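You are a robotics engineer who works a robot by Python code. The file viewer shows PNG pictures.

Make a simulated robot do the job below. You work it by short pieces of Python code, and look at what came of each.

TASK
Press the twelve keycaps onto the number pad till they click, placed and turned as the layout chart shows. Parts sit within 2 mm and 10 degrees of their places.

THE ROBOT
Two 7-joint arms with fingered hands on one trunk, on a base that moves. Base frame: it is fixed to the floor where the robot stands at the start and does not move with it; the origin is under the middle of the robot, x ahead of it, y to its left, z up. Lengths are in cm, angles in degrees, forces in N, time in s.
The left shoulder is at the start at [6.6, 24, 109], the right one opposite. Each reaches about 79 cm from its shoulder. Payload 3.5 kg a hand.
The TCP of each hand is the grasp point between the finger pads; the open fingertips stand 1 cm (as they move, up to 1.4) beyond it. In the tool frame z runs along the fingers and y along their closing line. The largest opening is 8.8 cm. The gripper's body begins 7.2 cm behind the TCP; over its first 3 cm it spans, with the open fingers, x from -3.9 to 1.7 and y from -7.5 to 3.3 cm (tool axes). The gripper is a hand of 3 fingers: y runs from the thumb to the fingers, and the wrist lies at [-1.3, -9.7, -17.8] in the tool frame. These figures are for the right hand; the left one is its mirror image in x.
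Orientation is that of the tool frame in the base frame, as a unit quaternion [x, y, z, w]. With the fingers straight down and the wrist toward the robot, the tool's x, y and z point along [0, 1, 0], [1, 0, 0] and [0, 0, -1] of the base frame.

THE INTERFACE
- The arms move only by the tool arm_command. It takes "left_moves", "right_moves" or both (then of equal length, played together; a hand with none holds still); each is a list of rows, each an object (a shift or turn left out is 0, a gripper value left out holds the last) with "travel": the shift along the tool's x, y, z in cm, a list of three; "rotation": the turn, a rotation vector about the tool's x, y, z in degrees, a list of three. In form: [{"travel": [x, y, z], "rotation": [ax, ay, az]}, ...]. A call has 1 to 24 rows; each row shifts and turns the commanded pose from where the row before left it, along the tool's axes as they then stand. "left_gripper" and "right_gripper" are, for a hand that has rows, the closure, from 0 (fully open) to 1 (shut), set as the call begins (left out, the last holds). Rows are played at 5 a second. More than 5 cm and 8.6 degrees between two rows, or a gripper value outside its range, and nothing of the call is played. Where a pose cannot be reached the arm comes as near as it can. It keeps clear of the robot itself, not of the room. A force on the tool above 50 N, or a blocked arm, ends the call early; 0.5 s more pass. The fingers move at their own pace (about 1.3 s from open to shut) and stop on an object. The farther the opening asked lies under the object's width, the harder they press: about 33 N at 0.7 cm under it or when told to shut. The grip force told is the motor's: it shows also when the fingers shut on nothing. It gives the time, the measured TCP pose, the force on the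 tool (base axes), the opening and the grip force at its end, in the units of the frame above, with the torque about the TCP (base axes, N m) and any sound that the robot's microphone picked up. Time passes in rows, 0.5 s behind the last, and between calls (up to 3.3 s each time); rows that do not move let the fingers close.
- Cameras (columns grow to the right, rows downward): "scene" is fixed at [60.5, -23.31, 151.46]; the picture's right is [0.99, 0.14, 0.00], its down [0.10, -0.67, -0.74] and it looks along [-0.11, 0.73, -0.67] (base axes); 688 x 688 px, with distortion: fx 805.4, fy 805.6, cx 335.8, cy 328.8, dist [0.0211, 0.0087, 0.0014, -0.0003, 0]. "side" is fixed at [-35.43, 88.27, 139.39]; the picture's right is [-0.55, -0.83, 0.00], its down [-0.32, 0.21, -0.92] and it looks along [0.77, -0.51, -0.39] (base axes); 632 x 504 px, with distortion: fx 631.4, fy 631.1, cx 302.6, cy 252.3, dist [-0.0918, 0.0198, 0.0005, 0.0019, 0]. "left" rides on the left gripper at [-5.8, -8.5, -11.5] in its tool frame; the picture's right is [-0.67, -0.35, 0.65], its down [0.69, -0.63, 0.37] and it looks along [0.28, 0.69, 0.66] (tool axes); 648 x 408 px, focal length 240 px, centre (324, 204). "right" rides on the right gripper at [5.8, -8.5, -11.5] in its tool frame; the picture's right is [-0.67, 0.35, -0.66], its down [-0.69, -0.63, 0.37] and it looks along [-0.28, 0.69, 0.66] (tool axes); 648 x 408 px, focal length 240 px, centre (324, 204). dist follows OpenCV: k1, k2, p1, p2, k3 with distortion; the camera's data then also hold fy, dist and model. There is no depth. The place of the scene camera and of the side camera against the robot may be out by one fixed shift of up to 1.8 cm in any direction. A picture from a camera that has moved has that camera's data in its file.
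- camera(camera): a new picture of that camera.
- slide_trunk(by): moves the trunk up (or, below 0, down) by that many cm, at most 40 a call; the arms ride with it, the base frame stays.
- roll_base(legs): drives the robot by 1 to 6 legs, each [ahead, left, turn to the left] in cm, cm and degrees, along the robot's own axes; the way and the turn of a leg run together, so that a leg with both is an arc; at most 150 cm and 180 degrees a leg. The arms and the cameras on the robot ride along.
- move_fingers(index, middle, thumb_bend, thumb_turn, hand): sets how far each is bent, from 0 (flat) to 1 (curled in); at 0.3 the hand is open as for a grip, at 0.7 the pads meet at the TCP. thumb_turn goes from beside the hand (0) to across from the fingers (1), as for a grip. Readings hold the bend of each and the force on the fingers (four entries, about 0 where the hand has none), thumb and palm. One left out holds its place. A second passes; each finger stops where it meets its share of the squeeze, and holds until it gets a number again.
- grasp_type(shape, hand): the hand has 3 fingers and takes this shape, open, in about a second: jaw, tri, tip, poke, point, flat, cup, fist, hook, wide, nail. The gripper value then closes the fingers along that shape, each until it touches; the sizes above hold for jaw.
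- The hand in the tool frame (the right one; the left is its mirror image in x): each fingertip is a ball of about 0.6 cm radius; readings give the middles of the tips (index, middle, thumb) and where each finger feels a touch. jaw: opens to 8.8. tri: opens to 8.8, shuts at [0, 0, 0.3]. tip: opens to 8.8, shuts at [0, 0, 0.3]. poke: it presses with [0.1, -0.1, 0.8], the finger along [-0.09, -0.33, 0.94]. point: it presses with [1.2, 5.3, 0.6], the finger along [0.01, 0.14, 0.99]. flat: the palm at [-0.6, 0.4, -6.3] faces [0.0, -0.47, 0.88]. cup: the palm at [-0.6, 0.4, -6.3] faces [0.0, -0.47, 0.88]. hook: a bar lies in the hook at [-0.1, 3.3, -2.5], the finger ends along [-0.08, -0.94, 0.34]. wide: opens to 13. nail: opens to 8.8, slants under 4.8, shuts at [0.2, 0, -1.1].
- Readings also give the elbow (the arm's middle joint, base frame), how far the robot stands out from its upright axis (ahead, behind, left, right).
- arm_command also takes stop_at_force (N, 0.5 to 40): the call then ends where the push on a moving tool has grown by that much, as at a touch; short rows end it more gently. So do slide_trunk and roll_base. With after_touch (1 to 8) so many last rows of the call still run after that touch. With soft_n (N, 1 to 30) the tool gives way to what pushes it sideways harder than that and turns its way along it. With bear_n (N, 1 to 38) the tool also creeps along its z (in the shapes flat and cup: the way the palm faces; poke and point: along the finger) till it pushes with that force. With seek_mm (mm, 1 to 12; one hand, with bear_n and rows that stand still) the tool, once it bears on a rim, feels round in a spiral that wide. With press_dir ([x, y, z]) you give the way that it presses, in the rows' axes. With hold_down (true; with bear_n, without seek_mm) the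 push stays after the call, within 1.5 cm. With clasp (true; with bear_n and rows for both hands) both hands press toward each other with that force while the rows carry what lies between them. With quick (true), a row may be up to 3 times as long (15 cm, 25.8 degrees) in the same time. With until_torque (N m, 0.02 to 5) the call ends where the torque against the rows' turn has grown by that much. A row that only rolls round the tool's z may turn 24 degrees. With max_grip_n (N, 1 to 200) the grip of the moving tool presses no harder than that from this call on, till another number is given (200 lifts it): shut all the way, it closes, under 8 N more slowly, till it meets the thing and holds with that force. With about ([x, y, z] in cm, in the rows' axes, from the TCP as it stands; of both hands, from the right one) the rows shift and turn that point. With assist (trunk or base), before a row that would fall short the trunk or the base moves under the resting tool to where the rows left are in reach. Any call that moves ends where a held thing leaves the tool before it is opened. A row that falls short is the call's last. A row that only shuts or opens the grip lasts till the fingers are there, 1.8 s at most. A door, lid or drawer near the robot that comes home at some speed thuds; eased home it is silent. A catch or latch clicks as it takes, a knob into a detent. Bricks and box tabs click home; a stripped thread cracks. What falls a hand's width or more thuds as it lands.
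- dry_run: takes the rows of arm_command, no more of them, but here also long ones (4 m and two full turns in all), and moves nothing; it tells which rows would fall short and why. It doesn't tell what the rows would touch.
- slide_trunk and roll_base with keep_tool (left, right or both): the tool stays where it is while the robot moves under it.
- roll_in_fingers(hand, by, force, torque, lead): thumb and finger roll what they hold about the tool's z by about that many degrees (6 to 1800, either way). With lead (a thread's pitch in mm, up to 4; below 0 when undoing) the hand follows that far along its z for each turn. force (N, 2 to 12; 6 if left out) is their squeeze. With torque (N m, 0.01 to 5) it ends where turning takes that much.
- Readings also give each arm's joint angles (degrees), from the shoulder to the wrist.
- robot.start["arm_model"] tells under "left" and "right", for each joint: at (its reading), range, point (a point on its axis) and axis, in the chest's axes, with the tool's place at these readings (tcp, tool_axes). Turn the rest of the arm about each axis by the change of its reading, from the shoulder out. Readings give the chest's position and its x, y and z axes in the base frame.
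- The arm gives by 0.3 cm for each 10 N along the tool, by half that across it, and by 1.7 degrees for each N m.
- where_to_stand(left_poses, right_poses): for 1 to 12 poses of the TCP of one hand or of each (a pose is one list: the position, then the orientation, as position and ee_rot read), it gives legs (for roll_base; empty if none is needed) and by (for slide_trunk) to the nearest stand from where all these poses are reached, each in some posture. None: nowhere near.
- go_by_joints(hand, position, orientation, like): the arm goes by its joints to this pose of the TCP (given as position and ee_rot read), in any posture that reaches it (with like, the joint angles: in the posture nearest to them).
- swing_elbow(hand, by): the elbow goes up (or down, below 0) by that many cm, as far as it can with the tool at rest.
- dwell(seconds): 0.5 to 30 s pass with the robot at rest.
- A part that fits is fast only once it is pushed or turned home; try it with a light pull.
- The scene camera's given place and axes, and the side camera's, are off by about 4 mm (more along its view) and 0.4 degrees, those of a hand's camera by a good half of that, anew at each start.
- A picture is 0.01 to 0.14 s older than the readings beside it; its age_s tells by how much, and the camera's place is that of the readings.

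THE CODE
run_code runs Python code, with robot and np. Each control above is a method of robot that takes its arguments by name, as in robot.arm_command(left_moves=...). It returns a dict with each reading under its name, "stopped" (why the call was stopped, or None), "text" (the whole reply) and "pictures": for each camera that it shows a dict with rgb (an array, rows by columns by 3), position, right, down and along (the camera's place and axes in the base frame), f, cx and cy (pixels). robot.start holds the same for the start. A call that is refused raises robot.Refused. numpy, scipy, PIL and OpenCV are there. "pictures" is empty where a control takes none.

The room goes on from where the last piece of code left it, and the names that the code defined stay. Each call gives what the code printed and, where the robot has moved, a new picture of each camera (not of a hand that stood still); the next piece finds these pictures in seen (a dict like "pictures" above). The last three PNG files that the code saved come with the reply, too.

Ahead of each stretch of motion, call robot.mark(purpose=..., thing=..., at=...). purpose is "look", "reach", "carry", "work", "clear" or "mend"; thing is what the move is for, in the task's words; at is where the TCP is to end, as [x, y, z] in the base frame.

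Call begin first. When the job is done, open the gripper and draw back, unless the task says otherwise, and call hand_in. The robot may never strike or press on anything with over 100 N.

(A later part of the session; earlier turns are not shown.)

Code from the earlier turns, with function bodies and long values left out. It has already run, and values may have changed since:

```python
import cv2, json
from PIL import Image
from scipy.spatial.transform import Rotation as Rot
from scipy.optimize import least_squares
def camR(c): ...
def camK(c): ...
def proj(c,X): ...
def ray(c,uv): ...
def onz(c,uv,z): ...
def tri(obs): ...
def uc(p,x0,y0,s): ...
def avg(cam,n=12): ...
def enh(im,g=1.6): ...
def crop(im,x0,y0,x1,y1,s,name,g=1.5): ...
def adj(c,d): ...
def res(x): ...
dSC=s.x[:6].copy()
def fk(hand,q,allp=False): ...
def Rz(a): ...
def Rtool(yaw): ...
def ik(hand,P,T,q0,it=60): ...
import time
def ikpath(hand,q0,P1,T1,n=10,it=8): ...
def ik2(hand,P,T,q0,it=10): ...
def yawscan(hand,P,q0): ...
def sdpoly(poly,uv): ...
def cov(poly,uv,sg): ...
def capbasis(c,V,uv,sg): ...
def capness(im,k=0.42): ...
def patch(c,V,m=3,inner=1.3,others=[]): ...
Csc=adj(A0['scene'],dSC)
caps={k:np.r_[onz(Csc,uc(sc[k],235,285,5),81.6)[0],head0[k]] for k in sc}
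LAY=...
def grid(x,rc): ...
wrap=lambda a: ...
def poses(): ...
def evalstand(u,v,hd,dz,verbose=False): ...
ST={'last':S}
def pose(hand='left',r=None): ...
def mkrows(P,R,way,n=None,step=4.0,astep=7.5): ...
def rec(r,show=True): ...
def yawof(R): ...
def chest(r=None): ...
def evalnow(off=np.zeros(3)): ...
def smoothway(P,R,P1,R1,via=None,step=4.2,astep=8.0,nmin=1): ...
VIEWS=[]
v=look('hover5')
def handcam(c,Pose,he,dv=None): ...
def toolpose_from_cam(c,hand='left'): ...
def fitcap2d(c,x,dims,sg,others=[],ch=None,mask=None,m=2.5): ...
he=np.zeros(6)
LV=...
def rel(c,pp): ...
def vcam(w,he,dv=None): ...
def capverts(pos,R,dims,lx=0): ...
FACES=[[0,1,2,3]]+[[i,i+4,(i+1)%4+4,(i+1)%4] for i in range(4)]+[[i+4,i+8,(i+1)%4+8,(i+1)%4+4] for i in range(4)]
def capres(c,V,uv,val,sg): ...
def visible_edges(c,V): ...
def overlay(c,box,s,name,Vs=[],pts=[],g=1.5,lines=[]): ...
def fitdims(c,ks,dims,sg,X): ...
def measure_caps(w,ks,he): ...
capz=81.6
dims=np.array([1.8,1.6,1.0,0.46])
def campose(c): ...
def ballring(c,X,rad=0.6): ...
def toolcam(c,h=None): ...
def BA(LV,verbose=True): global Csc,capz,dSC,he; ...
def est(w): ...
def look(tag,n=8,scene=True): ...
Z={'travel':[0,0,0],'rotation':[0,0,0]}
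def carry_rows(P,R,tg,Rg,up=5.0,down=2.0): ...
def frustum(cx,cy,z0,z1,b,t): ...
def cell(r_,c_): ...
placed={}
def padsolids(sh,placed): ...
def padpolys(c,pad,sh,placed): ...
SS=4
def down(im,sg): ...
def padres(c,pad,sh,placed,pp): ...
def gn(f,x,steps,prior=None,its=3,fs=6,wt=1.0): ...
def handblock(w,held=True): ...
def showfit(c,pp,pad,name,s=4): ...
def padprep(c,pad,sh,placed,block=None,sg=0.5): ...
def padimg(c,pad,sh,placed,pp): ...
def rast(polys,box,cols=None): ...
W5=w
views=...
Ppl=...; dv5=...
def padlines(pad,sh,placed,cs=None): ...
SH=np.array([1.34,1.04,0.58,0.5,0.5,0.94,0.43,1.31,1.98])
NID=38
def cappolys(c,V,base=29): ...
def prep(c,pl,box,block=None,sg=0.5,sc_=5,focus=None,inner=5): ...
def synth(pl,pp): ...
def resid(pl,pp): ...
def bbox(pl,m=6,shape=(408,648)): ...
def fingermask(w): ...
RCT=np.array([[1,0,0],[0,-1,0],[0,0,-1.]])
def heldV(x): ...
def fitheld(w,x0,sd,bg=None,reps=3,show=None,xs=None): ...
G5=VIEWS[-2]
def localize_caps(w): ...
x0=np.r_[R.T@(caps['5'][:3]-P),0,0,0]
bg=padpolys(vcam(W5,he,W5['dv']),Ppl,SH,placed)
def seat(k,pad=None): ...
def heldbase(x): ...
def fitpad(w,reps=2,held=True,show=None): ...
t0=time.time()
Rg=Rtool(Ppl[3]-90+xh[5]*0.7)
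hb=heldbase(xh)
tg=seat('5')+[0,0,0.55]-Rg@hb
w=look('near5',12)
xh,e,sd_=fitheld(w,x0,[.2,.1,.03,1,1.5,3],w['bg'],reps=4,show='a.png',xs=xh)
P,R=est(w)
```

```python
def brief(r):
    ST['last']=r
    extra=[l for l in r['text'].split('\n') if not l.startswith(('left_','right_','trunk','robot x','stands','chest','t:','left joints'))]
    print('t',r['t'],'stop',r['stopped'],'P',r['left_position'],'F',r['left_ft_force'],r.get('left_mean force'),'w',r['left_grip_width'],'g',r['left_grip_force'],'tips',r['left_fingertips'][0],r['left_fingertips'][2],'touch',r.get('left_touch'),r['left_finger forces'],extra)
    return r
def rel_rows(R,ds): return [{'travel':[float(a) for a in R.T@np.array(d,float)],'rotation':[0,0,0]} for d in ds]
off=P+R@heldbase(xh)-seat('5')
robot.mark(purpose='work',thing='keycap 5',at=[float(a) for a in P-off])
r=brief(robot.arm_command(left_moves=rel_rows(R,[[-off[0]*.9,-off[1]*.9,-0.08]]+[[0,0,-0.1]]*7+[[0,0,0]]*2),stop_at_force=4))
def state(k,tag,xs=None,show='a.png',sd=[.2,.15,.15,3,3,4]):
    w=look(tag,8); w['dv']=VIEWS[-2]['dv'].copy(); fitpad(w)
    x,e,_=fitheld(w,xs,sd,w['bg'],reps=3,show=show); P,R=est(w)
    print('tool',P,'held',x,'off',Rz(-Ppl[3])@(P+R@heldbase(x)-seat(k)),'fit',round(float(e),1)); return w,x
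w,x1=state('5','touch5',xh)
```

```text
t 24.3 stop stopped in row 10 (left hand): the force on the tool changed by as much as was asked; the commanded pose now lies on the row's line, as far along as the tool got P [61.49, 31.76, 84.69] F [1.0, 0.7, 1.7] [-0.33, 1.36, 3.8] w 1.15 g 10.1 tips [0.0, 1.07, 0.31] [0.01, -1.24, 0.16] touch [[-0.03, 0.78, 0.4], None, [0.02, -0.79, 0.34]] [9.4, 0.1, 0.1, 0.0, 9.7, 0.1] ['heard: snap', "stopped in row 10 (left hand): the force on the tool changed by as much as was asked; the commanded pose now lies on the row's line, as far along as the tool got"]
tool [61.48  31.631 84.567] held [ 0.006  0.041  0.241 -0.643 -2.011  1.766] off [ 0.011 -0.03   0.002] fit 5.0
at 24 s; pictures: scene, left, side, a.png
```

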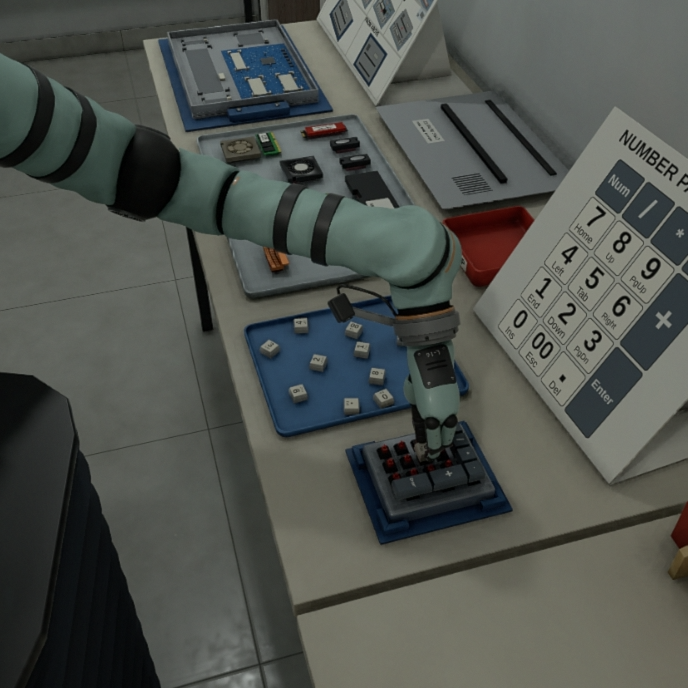

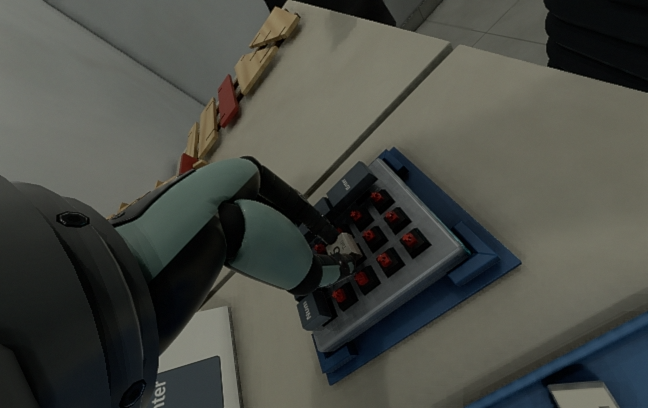

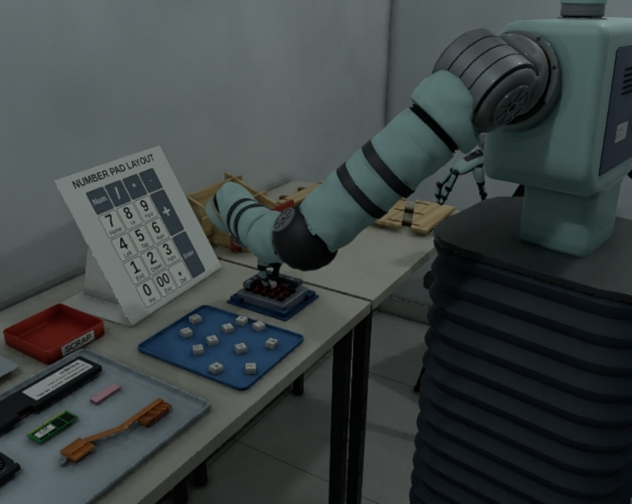

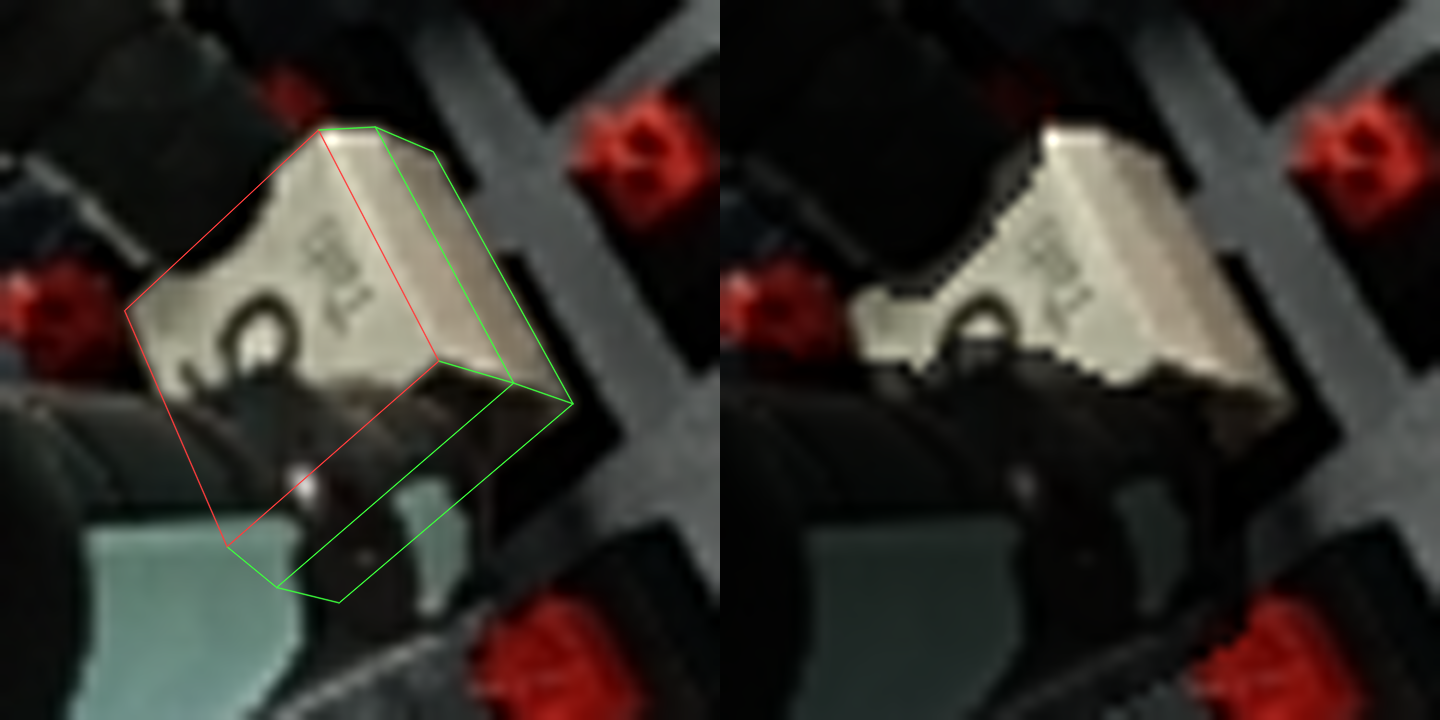

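```python
P,R=est(w)
r=brief(robot.arm_command(left_moves=rel_rows(R,[[0,0,-0.1]]*3+[[0,0,0]]*2),stop_at_force=8))
w,x1=state('5','press5',xh,show=None)
```

```text
t 25.4 stop None P [61.48, 31.77, 84.58] F [0.2, 1.6, 6.8] [-0.77, 1.67, 5.99] w 1.19 g 10.0 tips [0.0, 1.07, 0.31] [0.01, -1.24, 0.16] touch [[0.0, 0.75, 0.34], None, [-0.07, -0.79, 0.3]] [10.3, 0.0, 0.0, 0.1, 11.6, 0.0] []
tool [61.498 31.617 84.484] held [-0.037  0.008  0.135 -0.081 -1.152  1.587] off [-0.005 -0.009  0.025] fit 4.6
at 25 s; pictures: scene, side
```

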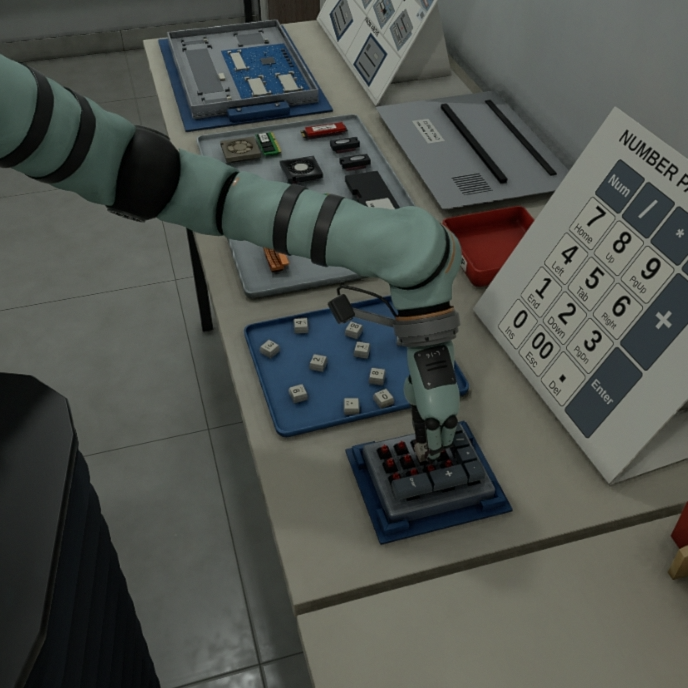

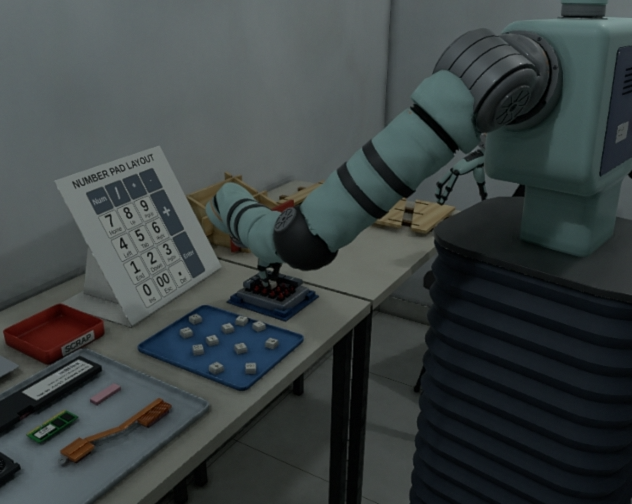

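```python
r=brief(robot.arm_command(left_moves=rel_rows(R,[[0,0,0.3],[0,0,0.15],[0,0,0.1]]+[[0,0,0]]*3)))
w,x1=state('5','pull5',xh,show=None)
```

```text
t 27.1 stop None P [61.58, 31.79, 85.08] F [0.8, -0.5, 4.9] [0.31, 0.3, 2.2] w 0.98 g 9.5 tips [-0.12, 0.74, 0.21] [-0.06, -0.65, 0.05] touch [[0.16, 0.71, 0.76], None, [0.23, -0.76, 0.85]] [6.4, 0.0, 0.0, 0.0, 7.2, 0.0] []
tool [61.564 31.581 84.963] held [ 0.079 -0.032  0.384  0.006 -8.989 -0.084] off [ 0.018 -0.025  0.268] fit 10.1
at 27 s; pictures: scene, left, side
```

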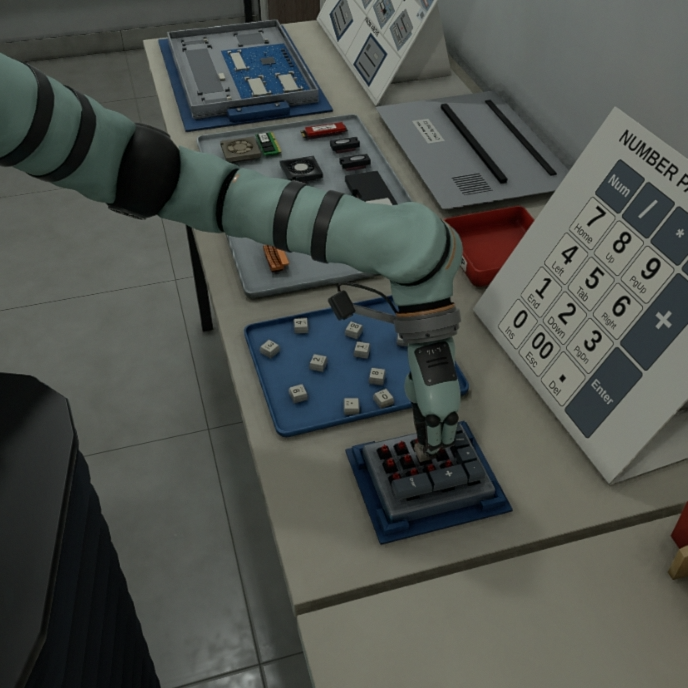

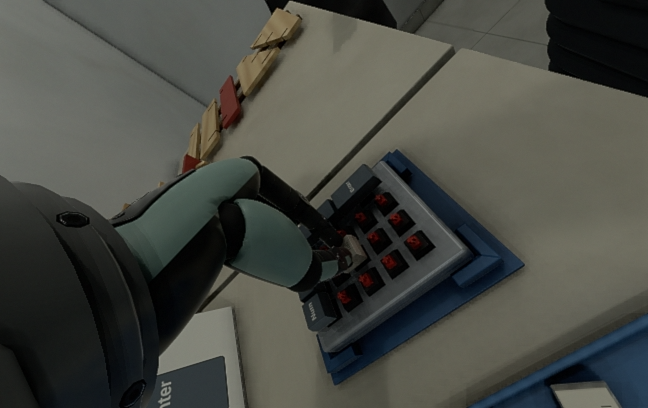

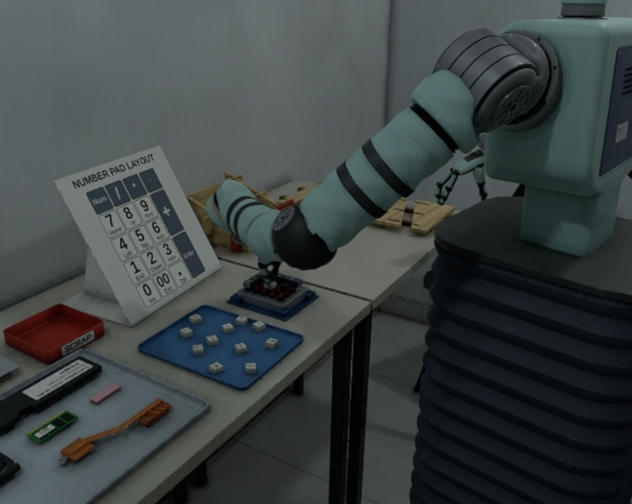

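```python
placed['5']=0.0; ontray=[k for k in LAY if k!='5']
OPEN=0.73
def curve(P,y0,tg,y1,via,step=3.8,astep=8.0,t0=0.0,t1=1.0):
    """a smooth path from P to tg; the hand stays upright and turns from y0 to y1"""
    ctrl=np.array([P]+via+[tg],float)
    def bez(t):
        c=ctrl.copy()
        while len(c)>1: c=c[:-1]*(1-t)+c[1:]*t
        return c[0]
    for n in range(3,60):
        w_=np.ones(n); w_[0]=w_[-1]=0.5; ts=np.r_[0,np.cumsum(w_)/w_.sum()]; Ps=np.array([bez(t) for t in ts])
        if np.linalg.norm(np.diff(Ps,axis=0),axis=1).max()<=step and abs(y1-y0)*np.diff(ts).max()<=astep: break
    return [(Ps[i],Rtool(y0+(y1-y0)*ts[i]),1) for i in range(1,n+1)]
def curyaw(R):
    y=yawof(R); return y+360*np.round((ST['yaw']-y)/360)
ST['yaw']=-65
def play(rows,**kw):
    for i in range(0,len(rows),24):
        r=brief(robot.arm_command(left_moves=rows[i:i+24],**kw))
        if r['stopped']: raise RuntimeError(r['stopped'])
    return r
def check(rows):
    t=robot.dry_run(left_moves=rows[:24])['text']
    if 'every row is in reach' not in t: raise RuntimeError(t)
def pickyaw(k,near): return near+((caps[k][3]-near+45)%90-45)
def goto_cap(k,yaw,w,release=True,hov=2.2):
    P,R=est(w); y0=curyaw(R); y1=pickyaw(k,yaw); tg=caps[k][:3]+[0,0,hov]
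    if release:
        robot.mark(purpose='clear',thing='keycap '+ST['done'],at=[float(a) for a in P+[0,0,1.6]])
        play(rel_rows(R,[[0,0,0],[0,0,0.4],[0,0,1.2]]),left_gripper=OPEN); P=P+[0,0,1.6]
    rows=mkrows(P,R,curve(P,y0,tg,y1,[P+[0,0,3],tg+[0,0,5]])); check(rows)
    robot.mark(purpose='reach',thing='keycap '+k,at=[float(a) for a in caps[k][:3]+[0,0,.2]])
    print(len(rows),'rows',round(y0),'->',round(y1)); r=play(rows); ST['yaw']=y1; print(r['left_joint angles'])
    return seecap(k)
def seecap(k,show='a.png'):
    w=look('over tray '+k); c=vcam(w,he); blk=fingermask(w); ch=capness(c['rgb']); w['obs']={}
    for j in ontray:
        p=proj(c,caps[j][:3])[0]
        if (caps[j][:3]-c['position'])@c['along']<3 or not(25<p[0]<623 and 25<p[1]<383): continue
        hull=np.round(proj(c,capverts(caps[j][:3],Rz(caps[j][3]),dims))).astype(int)
        if j!=k and blk[np.clip(hull[:,1],0,407),np.clip(hull[:,0],0,647)].any(): continue
        o=fitcap2d(c,caps[j],dims,0.65,ch=ch,mask=~blk)
        if o is not None and o[2]<8: w['obs'][j]=o
    e=localize_caps(w); c=vcam(w,he,w['dv'])
    print('seen',list(w['obs']),'rms',round(e,2),'dv',w['dv'],'own',onz(c,w['obs'][k][0],capz)[0]-caps[k][:3],round(w['obs'][k][1]-caps[k][3],1))
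    if show: _=overlay(c,(300,200,420,320),7,show,[capverts(caps[j][:3],Rz(caps[j][3]),dims) for j in w['obs']],g=2)
    return w
ST['done']='5'
w=goto_cap('0',-143,w)
sc1=avg('scene',8); _=overlay(adj(sc1,dSC),(360,412,495,510),9,'b.png',[capverts(seat('5')+[0,0,1],Rz(Ppl[3]),dims)],g=1.8)
```

```text
t 29.7 stop None P [61.33, 31.83, 86.43] F [0.3, -0.3, 0.0] None w 2.35 g 0.0 tips [-0.01, 1.73, 0.42] [0.01, -1.83, 0.15] touch None [0.0, 0.0, 0.1, 0.0, 0.0, 0.0] []
11 rows -64 -> -143
t 32.2 stop None P [56.17, 41.12, 83.58] F [0.9, 0.8, -0.2] None w 2.35 g 0.1 tips [-0.01, 1.73, 0.42] [0.01, -1.83, 0.15] touch None [0.0, 0.0, 0.0, 0.0, 0.0, 0.0] []
[48.2, 28.7, -40.9, 38.3, 121.9, -131.6, -100.8]
seen ['7', '8', '9', '4', '6', '1', '2', '3', '0', '00'] rms 0.95 dv [-0.002 -0.057  0.012 -0.058 -0.032 -0.009] own [-0.022  0.014  0.   ] -0.8
at 32 s; pictures: scene, left, side, a.png, b.png
```

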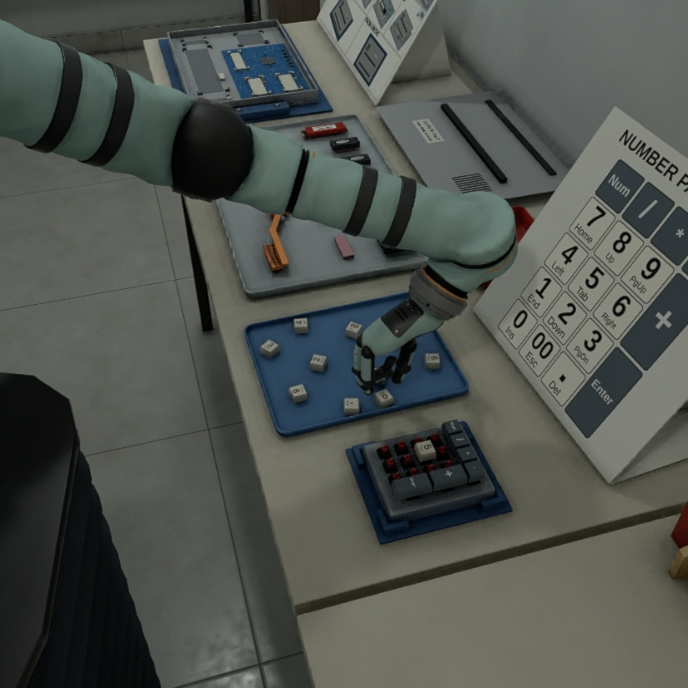

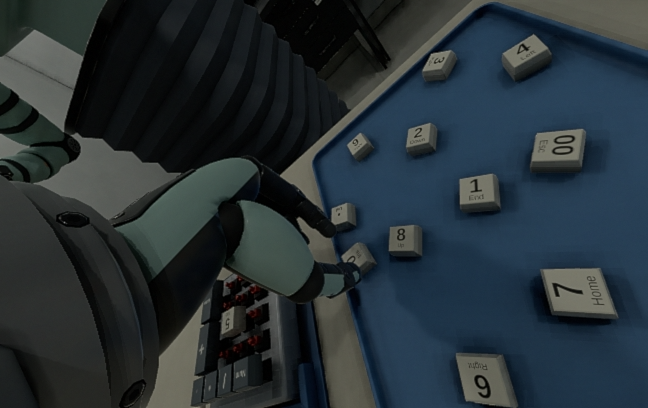

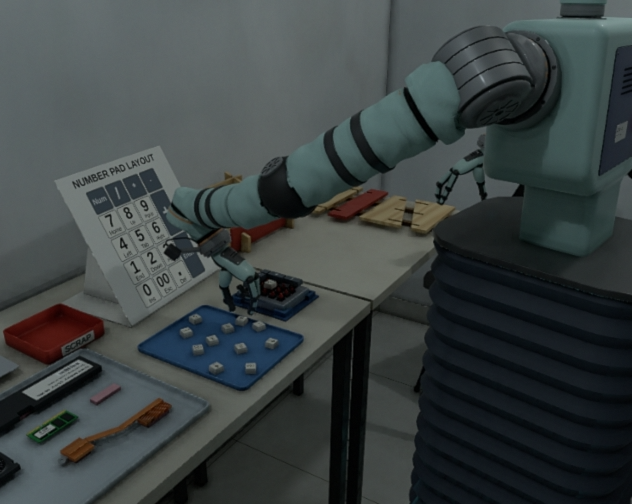

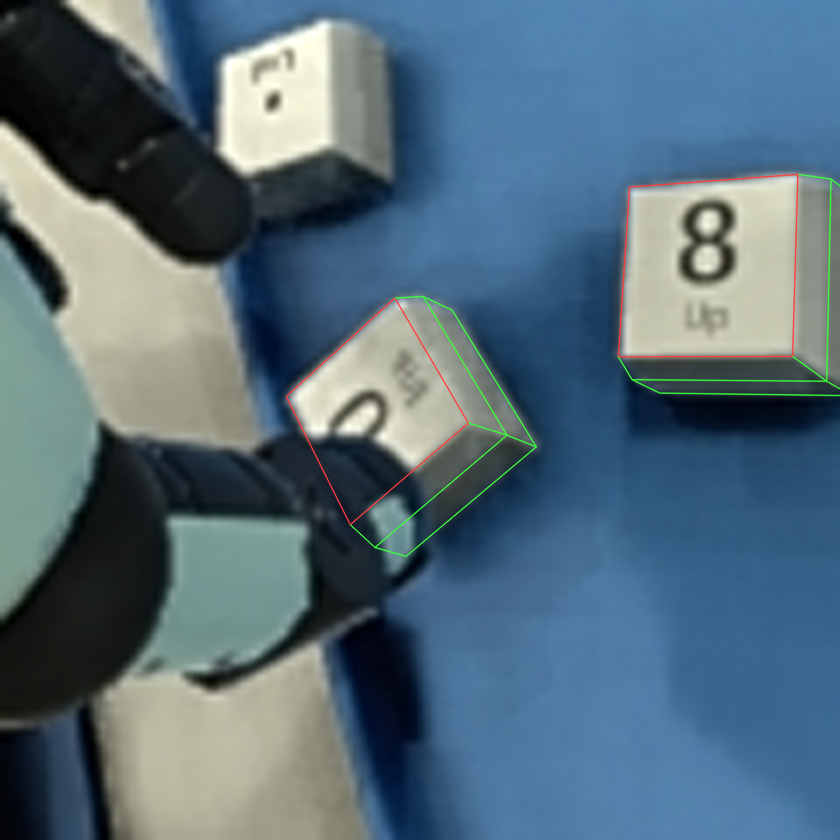

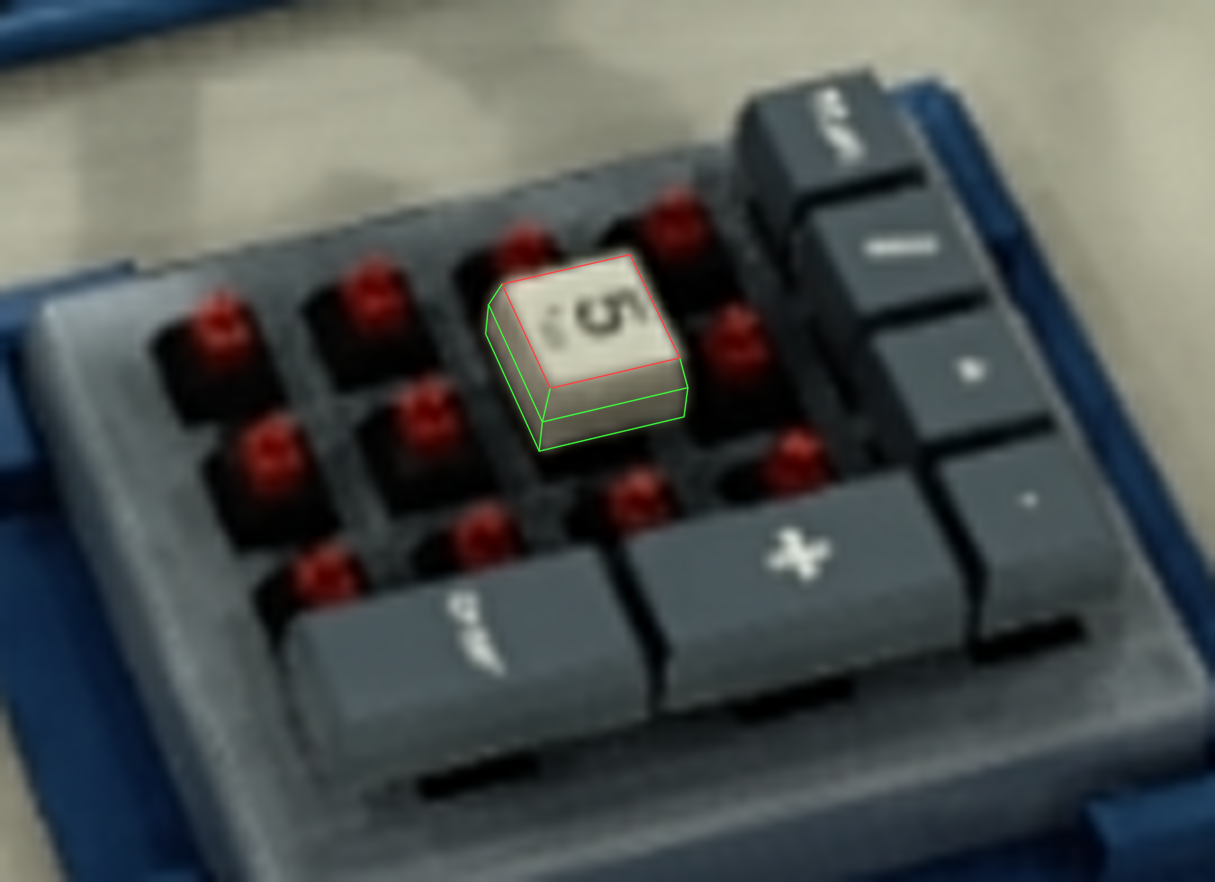

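```python
LV.append(w); BA(LV,verbose=False); print(he,capz,w['dv'])
def grip(k,w,zt=0.22,force=10):
    P,R=est(w); y1=pickyaw(k,ST['yaw']); Rg=Rtool(y1); tg=caps[k][:3]-Rg@[0,0.02,zt]
    robot.mark(purpose='reach',thing='keycap '+k,at=[float(a) for a in tg])
    r=play(mkrows(P,R,[(tg+[0,0,0.8],Rg,1),(tg+[0,0,0.2],Rg,1),(tg,Rg,1)]),stop_at_force=4)
    r=play([Z],left_gripper=1.0,max_grip_n=force)
    g=look('grip '+k,6,scene=False); ontray.remove(k)
    g['dv']=w['dv'].copy(); c=vcam(g,he,g['dv']); ch=capness(c['rgb'])
    for j in w['obs']:
        p=proj(c,caps[j][:3])[0]
        if j==k or not(25<p[0]<623 and 25<p[1]<383) or fingermask(g)[int(p[1])-10:int(p[1])+10,int(p[0])-10:int(p[0])+10].any(): continue
        o=fitcap2d(c,caps[j],dims,0.65,ch=ch)
        if o is not None and o[2]<8: g['obs'][j]=o
    if g['obs']: localize_caps(g)
    P,R=est(g); ST['x0']=np.r_[R.T@(caps[k][:3]-P),0,0,0]; print('cap in tool',ST['x0'])
    if not(0.95<r['left_grip_width']<1.5 and r['left_grip_force']>0.6*force): raise RuntimeError('odd grip')
    return g
def carry(k,g,hov=1.45):
    P,R=est(g); y0=curyaw(R); rot=wrap(Ppl[3]-caps[k][3]); y1=y0+rot
    if y1>100: y1-=360
    if y1<-200: y1+=360
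    y1=Ppl[3]+90*np.round((y1-Ppl[3])/90); Rg=Rtool(y1); x0=ST['x0']
    tg=seat(k)+[0,0,hov]-Rg@np.r_[x0[0]-0.03,0.02,x0[2]+1.0]
    P1=P+[0,0,1.3]
    rows=mkrows(P,R,[(P+[0,0,0.4],R,1),(P1,R,1)]+curve(P1,y0,tg,y1,[P1+[0,0,6],tg+[0,0,3]])); check(rows)
    robot.mark(purpose='carry',thing='keycap '+k,at=[float(a) for a in tg-[0,0,hov]])
    print(len(rows),'rows',round(y0),'->',round(y1)); r=play(rows); ST['yaw']=y1; print(r['left_joint angles'])
    return seeheld(k,reps=3)
def seeheld(k,reps=2,show='a.png',sd=[.2,.08,.035,1.5,2,3],keepdv=False):
    w=look('over pad '+k,10)
    if keepdv: w['dv']=VIEWS[-2]['dv'].copy()
    dv,ep=fitpad(w,reps=reps)
    x0=ST['x0'].copy(); x0[1]=0.03
    x,e,_=fitheld(w,x0,sd,w['bg'],reps=4); P,R=est(w); w['x']=x
    w['off']=P+R@heldbase(x)-seat(k); w['dyaw']=(yawof(R)-x[5]-Ppl[3]+45)%90-45
    print('dv',dv,round(float(ep),1),'held',x,round(float(e),1),'off',Rz(-Ppl[3])@w['off'],'dyaw',round(w['dyaw'],1))
    if show:
        c=vcam(w,he,dv); V=heldV(x)@R.T+P
        a=overlay(c,(300,205,400,305),8,None,[V],g=2.4)
        b=overlay(c,(280,170,480,370),4,None,lines=[V_[-4:][[0,1,2,3,0]]@Rz(Ppl[3]).T+Ppl[:3] for g_ in padsolids(SH,placed) for m,V_,F in g_ if m=='h' and len(g_)>2]+[V_[[0,1,2,3,0]]@Rz(Ppl[3]).T+Ppl[:3] for g_ in padsolids(SH,placed) for m,V_,F in g_ if m in'fw'],g=2.2)
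        Image.fromarray(np.hstack([a,b])).save(show)
    return w
g=grip('0',w); w=carry('0',g)
```

```text
[ 0.03  -0.049 -0.107  0.006 -0.218 -0.056] 81.38933898532756 [-0.001 -0.029  0.008 -0.02  -0.001 -0.029]
t 33.4 stop None P [56.24, 40.99, 81.62] F [0.3, 0.6, -0.3] None w 2.35 g 0.0 tips [-0.01, 1.73, 0.42] [0.01, -1.83, 0.15] touch None [0.0, 0.0, 0.0, 0.0, 0.1, 0.0] []
t 34.7 stop None P [56.26, 40.99, 81.66] F [0.0, -0.3, 0.9] [0.14, -0.16, 0.52] w 1.15 g 10.6 tips [-0.12, 1.03, 0.4] [0.01, -1.45, 0.14] touch [[-0.18, 0.7, 0.4], None, [0.01, -0.95, 0.27]] [8.8, 0.1, 0.1, 0.1, 9.0, 0.1] []
cap in tool [-0.064  0.037  0.176  0.     0.     0.   ]
13 rows -144 -> -66
t 36.1 stop stopped in row 5 (left hand): the held thing left the tool; the commanded pose is now the measured one P [56.34, 41.07, 84.13] F [-1.6, -0.2, 0.5] None w 0.0 g 0.3 tips [-0.09, 0.39, 0.4] [0.0, -0.77, 0.28] touch None [0.0, 0.2, 0.0, 0.0, 0.0, 0.0] ['stopped in row 5 (left hand): the held thing left the tool; the commanded pose is now the measured one']
Traceback (most recent call last):
  File "code33", line 44, in <module>
    g=grip('0',w); w=carry('0',g)
                     ~~~~~^^^^^^^
  File "code33", line 28, in carry
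    print(len(rows),'rows',round(y0),'->',round(y1)); r=play(rows); ST['yaw']=y1; print(r['left_joint angles'])
                                                        ~~~~^^^^^^
  File "code32", line 21, in play
    if r['stopped']: raise RuntimeError(r['stopped'])
                     ^^^^^^^^^^^^^^^^^^^^^^^^^^^^^^^^
RuntimeError: stopped in row 5 (left hand): the held thing left the tool; the commanded pose is now the measured one
at 36 s; pictures: scene, left, side
```

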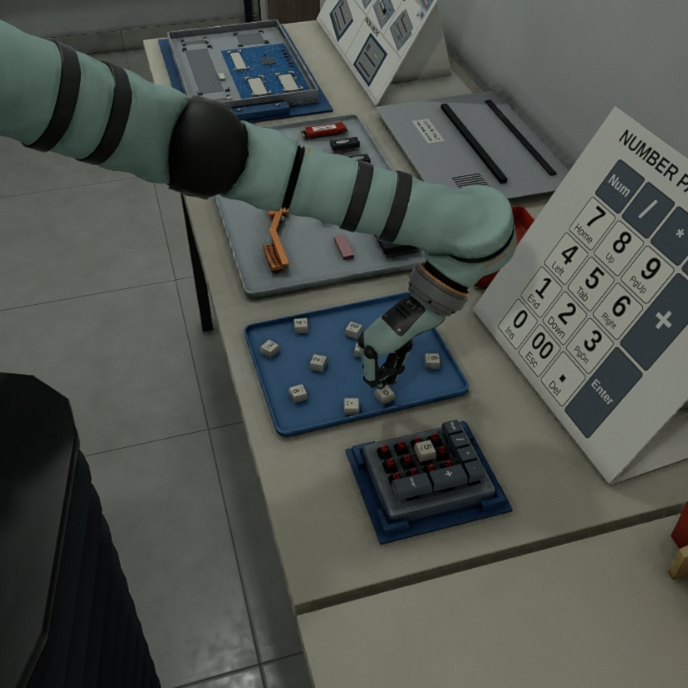

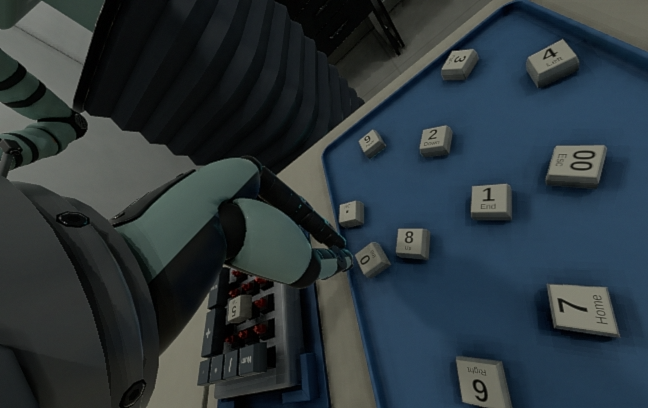

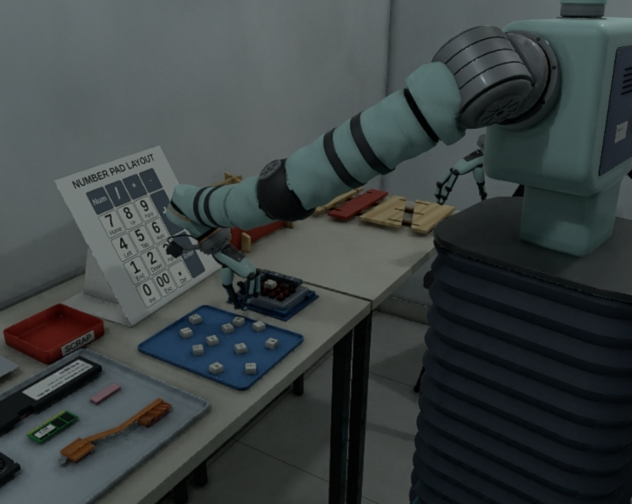

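```python
ontray.append('0')
w=look('slip0',12)
ct=toolcam(g['left'])
a=overlay(ct,(305,210,385,295),9,None,[heldV(ST['x0'])],lines=[ballring(ct,t) for t in g['tips'][[0,2]]],g=2.4)
ct=toolcam(w['left'])
b=overlay(ct,(305,210,385,295),9,None,lines=[ballring(ct,t) for t in w['tips'][[0,2]]],g=3)
Image.fromarray(np.hstack([a,b])).save('a.png')
P,R=est(w); cs=adj(w['scene'],dSC)
a=overlay(cs,(350,335,420,410),10,None,lines=[ballring(cs,P+R@t) for t in w['tips'][[0,2]]],g=2.5)
wo=VIEWS[-3]; print(wo['tag']); P,R=est(wo); cs=adj(wo['scene'],dSC)
b=overlay(cs,(350,335,420,410),10,None,lines=[ballring(cs,P+R@t) for t in wo['tips'][[0,2]]],g=2.5)
Image.fromarray(np.hstack([a,b])).save('b.png')
for u in VIEWS: print(u['tag'],u['r']['left_bend'],u['tips'][[0,2]].tolist(),u['r']['left_grip_width'],u['r'].get('left_touch'))
```

```text
over tray 0
hover5 [0.56, 0.93, 0.59, 1.0] [[0.04, 2.18, 0.32], [0.01, -2.07, 0.31]] 2.85 None
at5 [0.56, 0.93, 0.59, 1.0] [[0.04, 2.18, 0.32], [0.01, -2.07, 0.31]] 2.85 None
grip5 [0.64, 0.96, 0.65, 1.0] [[0.0, 1.07, 0.31], [0.01, -1.24, 0.16]] 1.14 [[-0.01, 0.81, 0.37], None, [-0.03, -0.79, 0.32]]
over5 [0.64, 1.0, 0.65, 1.0] [[0.0, 1.07, 0.31], [0.01, -1.24, 0.16]] 1.15 [[0.01, 0.78, 0.38], None, [0.05, -0.71, 0.27]]
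near5 [0.64, 1.0, 0.65, 1.0] [[0.0, 1.07, 0.31], [0.01, -1.24, 0.16]] 1.15 [[-0.01, 0.76, 0.39], None, [0.03, -0.79, 0.28]]
touch5 [0.65, 1.0, 0.65, 1.0] [[0.0, 1.07, 0.31], [0.01, -1.24, 0.16]] 1.15 [[-0.03, 0.78, 0.4], None, [0.02, -0.79, 0.34]]
press5 [0.65, 1.0, 0.65, 1.0] [[0.0, 1.07, 0.31], [0.01, -1.24, 0.16]] 1.19 [[0.0, 0.75, 0.34], None, [-0.07, -0.79, 0.3]]
pull5 [0.7, 0.99, 0.66, 1.0] [[-0.12, 0.74, 0.21], [-0.06, -0.65, 0.05]] 0.98 [[0.16, 0.71, 0.76], None, [0.23, -0.76, 0.85]]
over tray 0 [0.58, 0.93, 0.59, 1.0] [[-0.01, 1.73, 0.42], [0.01, -1.83, 0.15]] 2.35 None
grip 0 [0.66, 0.96, 0.62, 1.0] [[-0.12, 1.03, 0.4], [0.01, -1.45, 0.14]] 1.15 [[-0.18, 0.7, 0.4], None, [0.01, -0.95, 0.27]]
slip0 [0.7, 0.93, 0.69, 1.0] [[-0.09, 0.39, 0.4], [0.0, -0.77, 0.28]] 0.0 None
at 36 s; pictures: a.png, b.png
```

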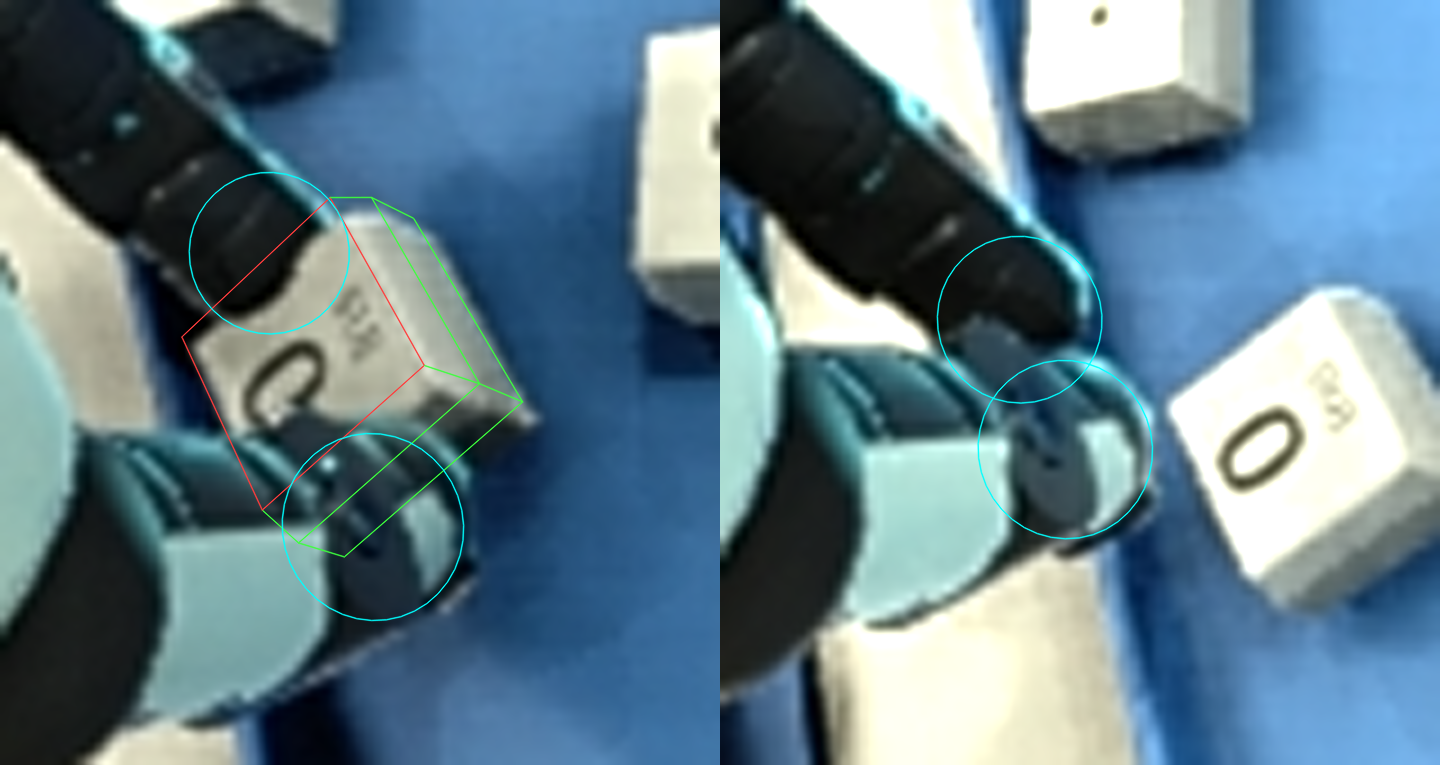

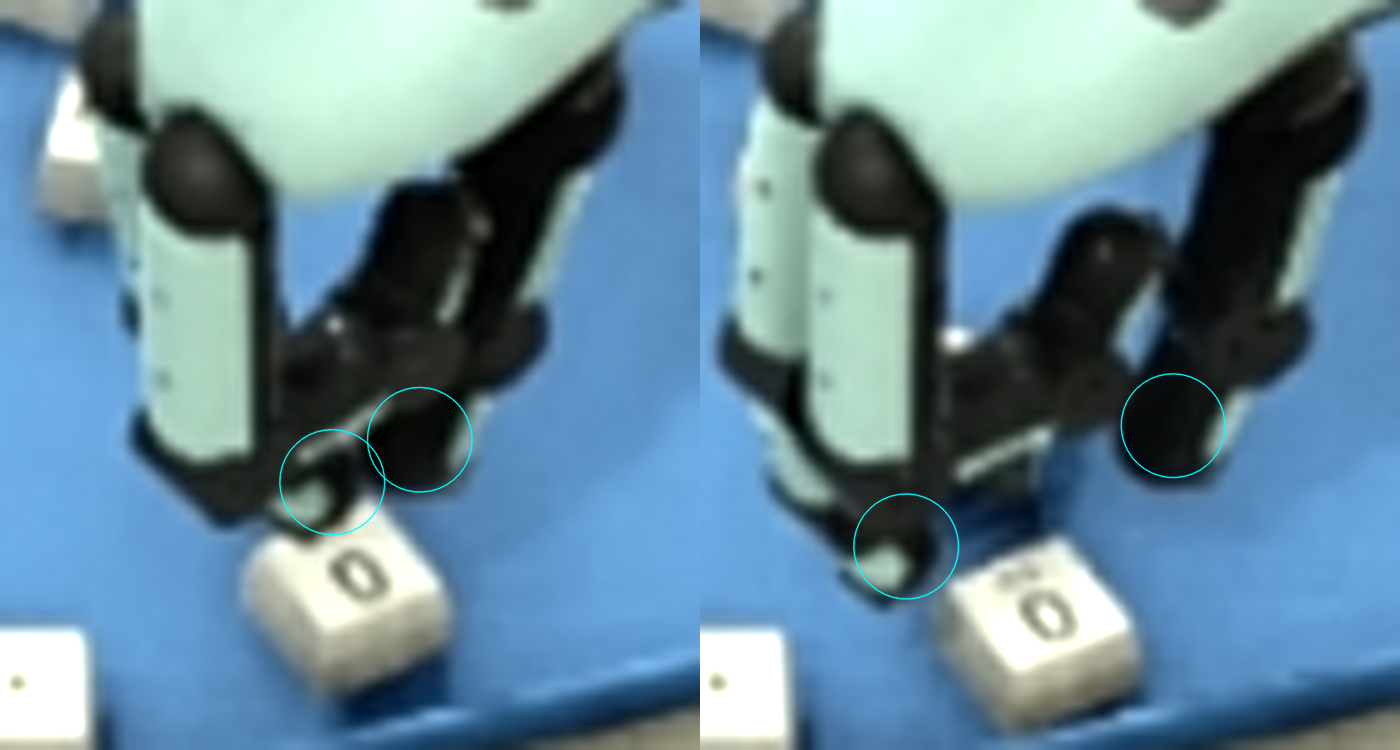

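```python
def relocate(k,w,guess_px=None):
    c=vcam(w,he); ch=capness(c['rgb']); blk=fingermask(w); w['obs']={}
    for j in ontray:
        p=proj(c,caps[j][:3])[0]
        if j==k or not(25<p[0]<623 and 25<p[1]<383) or blk[int(p[1])-12:int(p[1])+12,int(p[0])-12:int(p[0])+12].any(): continue
        o=fitcap2d(c,caps[j],dims,0.65,ch=ch)
        if o is not None and o[2]<8: w['obs'][j]=o
    print(list(w['obs']),localize_caps(w)); c=vcam(w,he,w['dv']); x=caps[k].copy()
    if guess_px is not None: x[:3]=onz(c,guess_px,capz)[0]
    for i in range(3):
        o=fitcap2d(c,x,dims,0.65,ch=ch,mask=~blk); x=np.r_[onz(c,o[0],capz)[0],o[1]]
    print(k,caps[k],'->',x,o[2]); caps[k]=x; w['obs'][k]=o
    _=overlay(c,(320,195,440,295),8,'b.png',[capverts(caps[j][:3],Rz(caps[j][3]),dims) for j in w['obs']],g=2)
relocate('0',w,(370,258))
print(np.linalg.norm(caps['0'][:2]-caps['8'][:2]),np.linalg.norm(caps['0'][:2]-caps['.'][:2]))
```

```text
['7', '8', '9', '4', '6', '1', '2', '3', '00', '.'] 0.6327271912324588
0 [ 56.189  41.059  81.389 306.565] -> [ 56.253  41.714  81.389 306.589] 3.1217582371998196
3.088194307067356 4.3362769544033934
at 36 s; pictures: b.png
```

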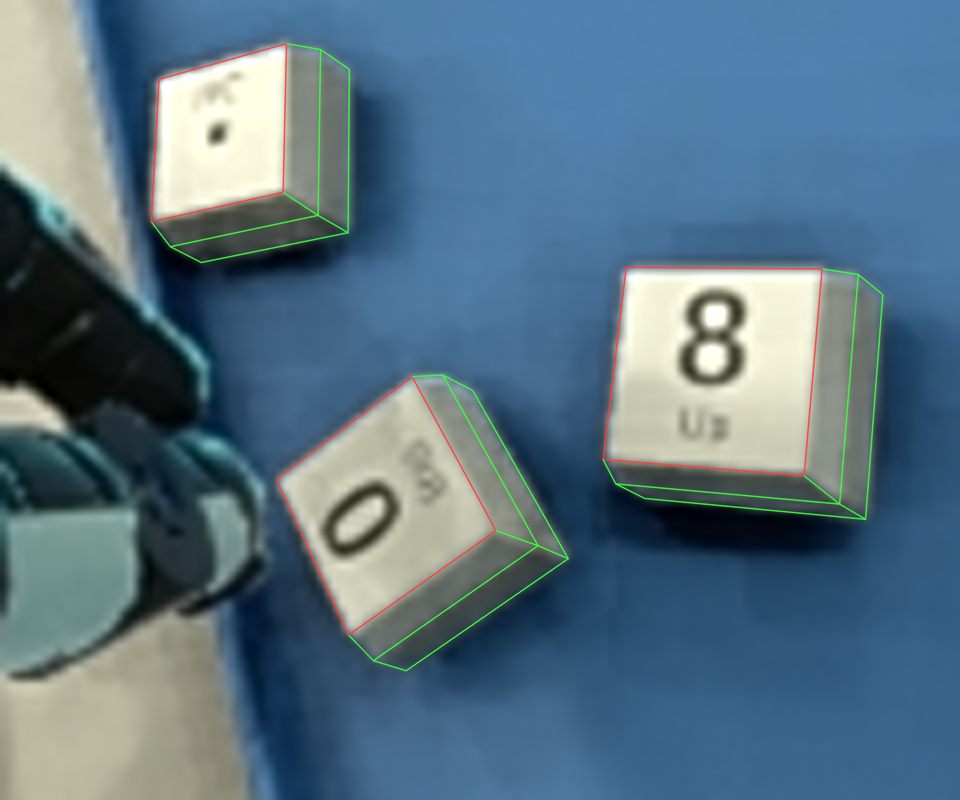

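```python
def grip(k,w,zt=0.03,force=9,pre=False,purpose='reach'):
    P,R=est(w); y1=pickyaw(k,ST['yaw']); Rg=Rtool(y1); tg=caps[k][:3]-Rg@[-0.02,-0.02,zt]
    robot.mark(purpose=purpose,thing='keycap '+k,at=[float(a) for a in tg])
    way=([(tg+[0,0,1.8],Rg,2)] if pre else [])+[(tg+[0,0,0.8],Rg,1),(tg+[0,0,0.2],Rg,1),(tg,Rg,1)]
    r=play(mkrows(P,R,way),stop_at_force=4,**({'left_gripper':OPEN} if pre else {}))
    r=play([Z],left_gripper=1.0,max_grip_n=force)
    g=look('grip '+k,6,scene=False); ontray.remove(k)
    g['dv']=w['dv'].copy(); c=vcam(g,he,g['dv']); ch=capness(c['rgb']); blk=fingermask(g)
    for j in w['obs']:
        p=proj(c,caps[j][:3])[0]
        if j==k or not(25<p[0]<623 and 25<p[1]<383) or blk[int(p[1])-10:int(p[1])+10,int(p[0])-10:int(p[0])+10].any(): continue
        o=fitcap2d(c,caps[j],dims,0.65,ch=ch)
        if o is not None and o[2]<8: g['obs'][j]=o
    if g['obs']: localize_caps(g)
    P,R=est(g); x0=np.r_[R.T@(caps[k][:3]-P),0,0,0]
    x,e,_=fitheld(g,x0,[.2,.2,.02,1,1,3],reps=4,show='c.png'); ST['x0']=np.r_[x[:2],x0[2],0,0,0]
    print('cap in tool',x0[:3],'seen',x,round(float(e),1),r['left_bend'])
    if not(1.05<r['left_grip_width']<1.8 and r['left_grip_force']>0.6*force): raise RuntimeError('odd grip')
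    return g
g=grip('0',w,pre=True,purpose='mend')
```

```text
t 37.6 stop None P [56.3, 41.78, 81.38] F [0.2, -0.7, 0.0] None w 1.86 g 0.0 tips [-0.01, 1.73, 0.43] [-0.01, -1.79, 0.29] touch None [0.1, 0.0, 0.1, 0.1, 0.1, 0.0] []
t 38.8 stop None P [56.28, 41.64, 81.44] F [1.2, -0.3, 1.4] [-0.12, -0.2, 1.23] w 1.11 g 9.1 tips [0.04, 1.25, 0.29] [-0.02, -1.2, 0.36] touch [[0.09, 0.91, 0.44], None, [0.04, -0.79, 0.46]] [9.4, 0.0, 0.1, 0.1, 9.3, 0.0] []
cap in tool [-0.043 -0.022 -0.011] seen [-0.033  0.078 -0.017 -0.321 -0.966  1.233] 5.2 [0.64, 0.97, 0.66, 1.0]
at 39 s; pictures: scene, left, side, c.png
```

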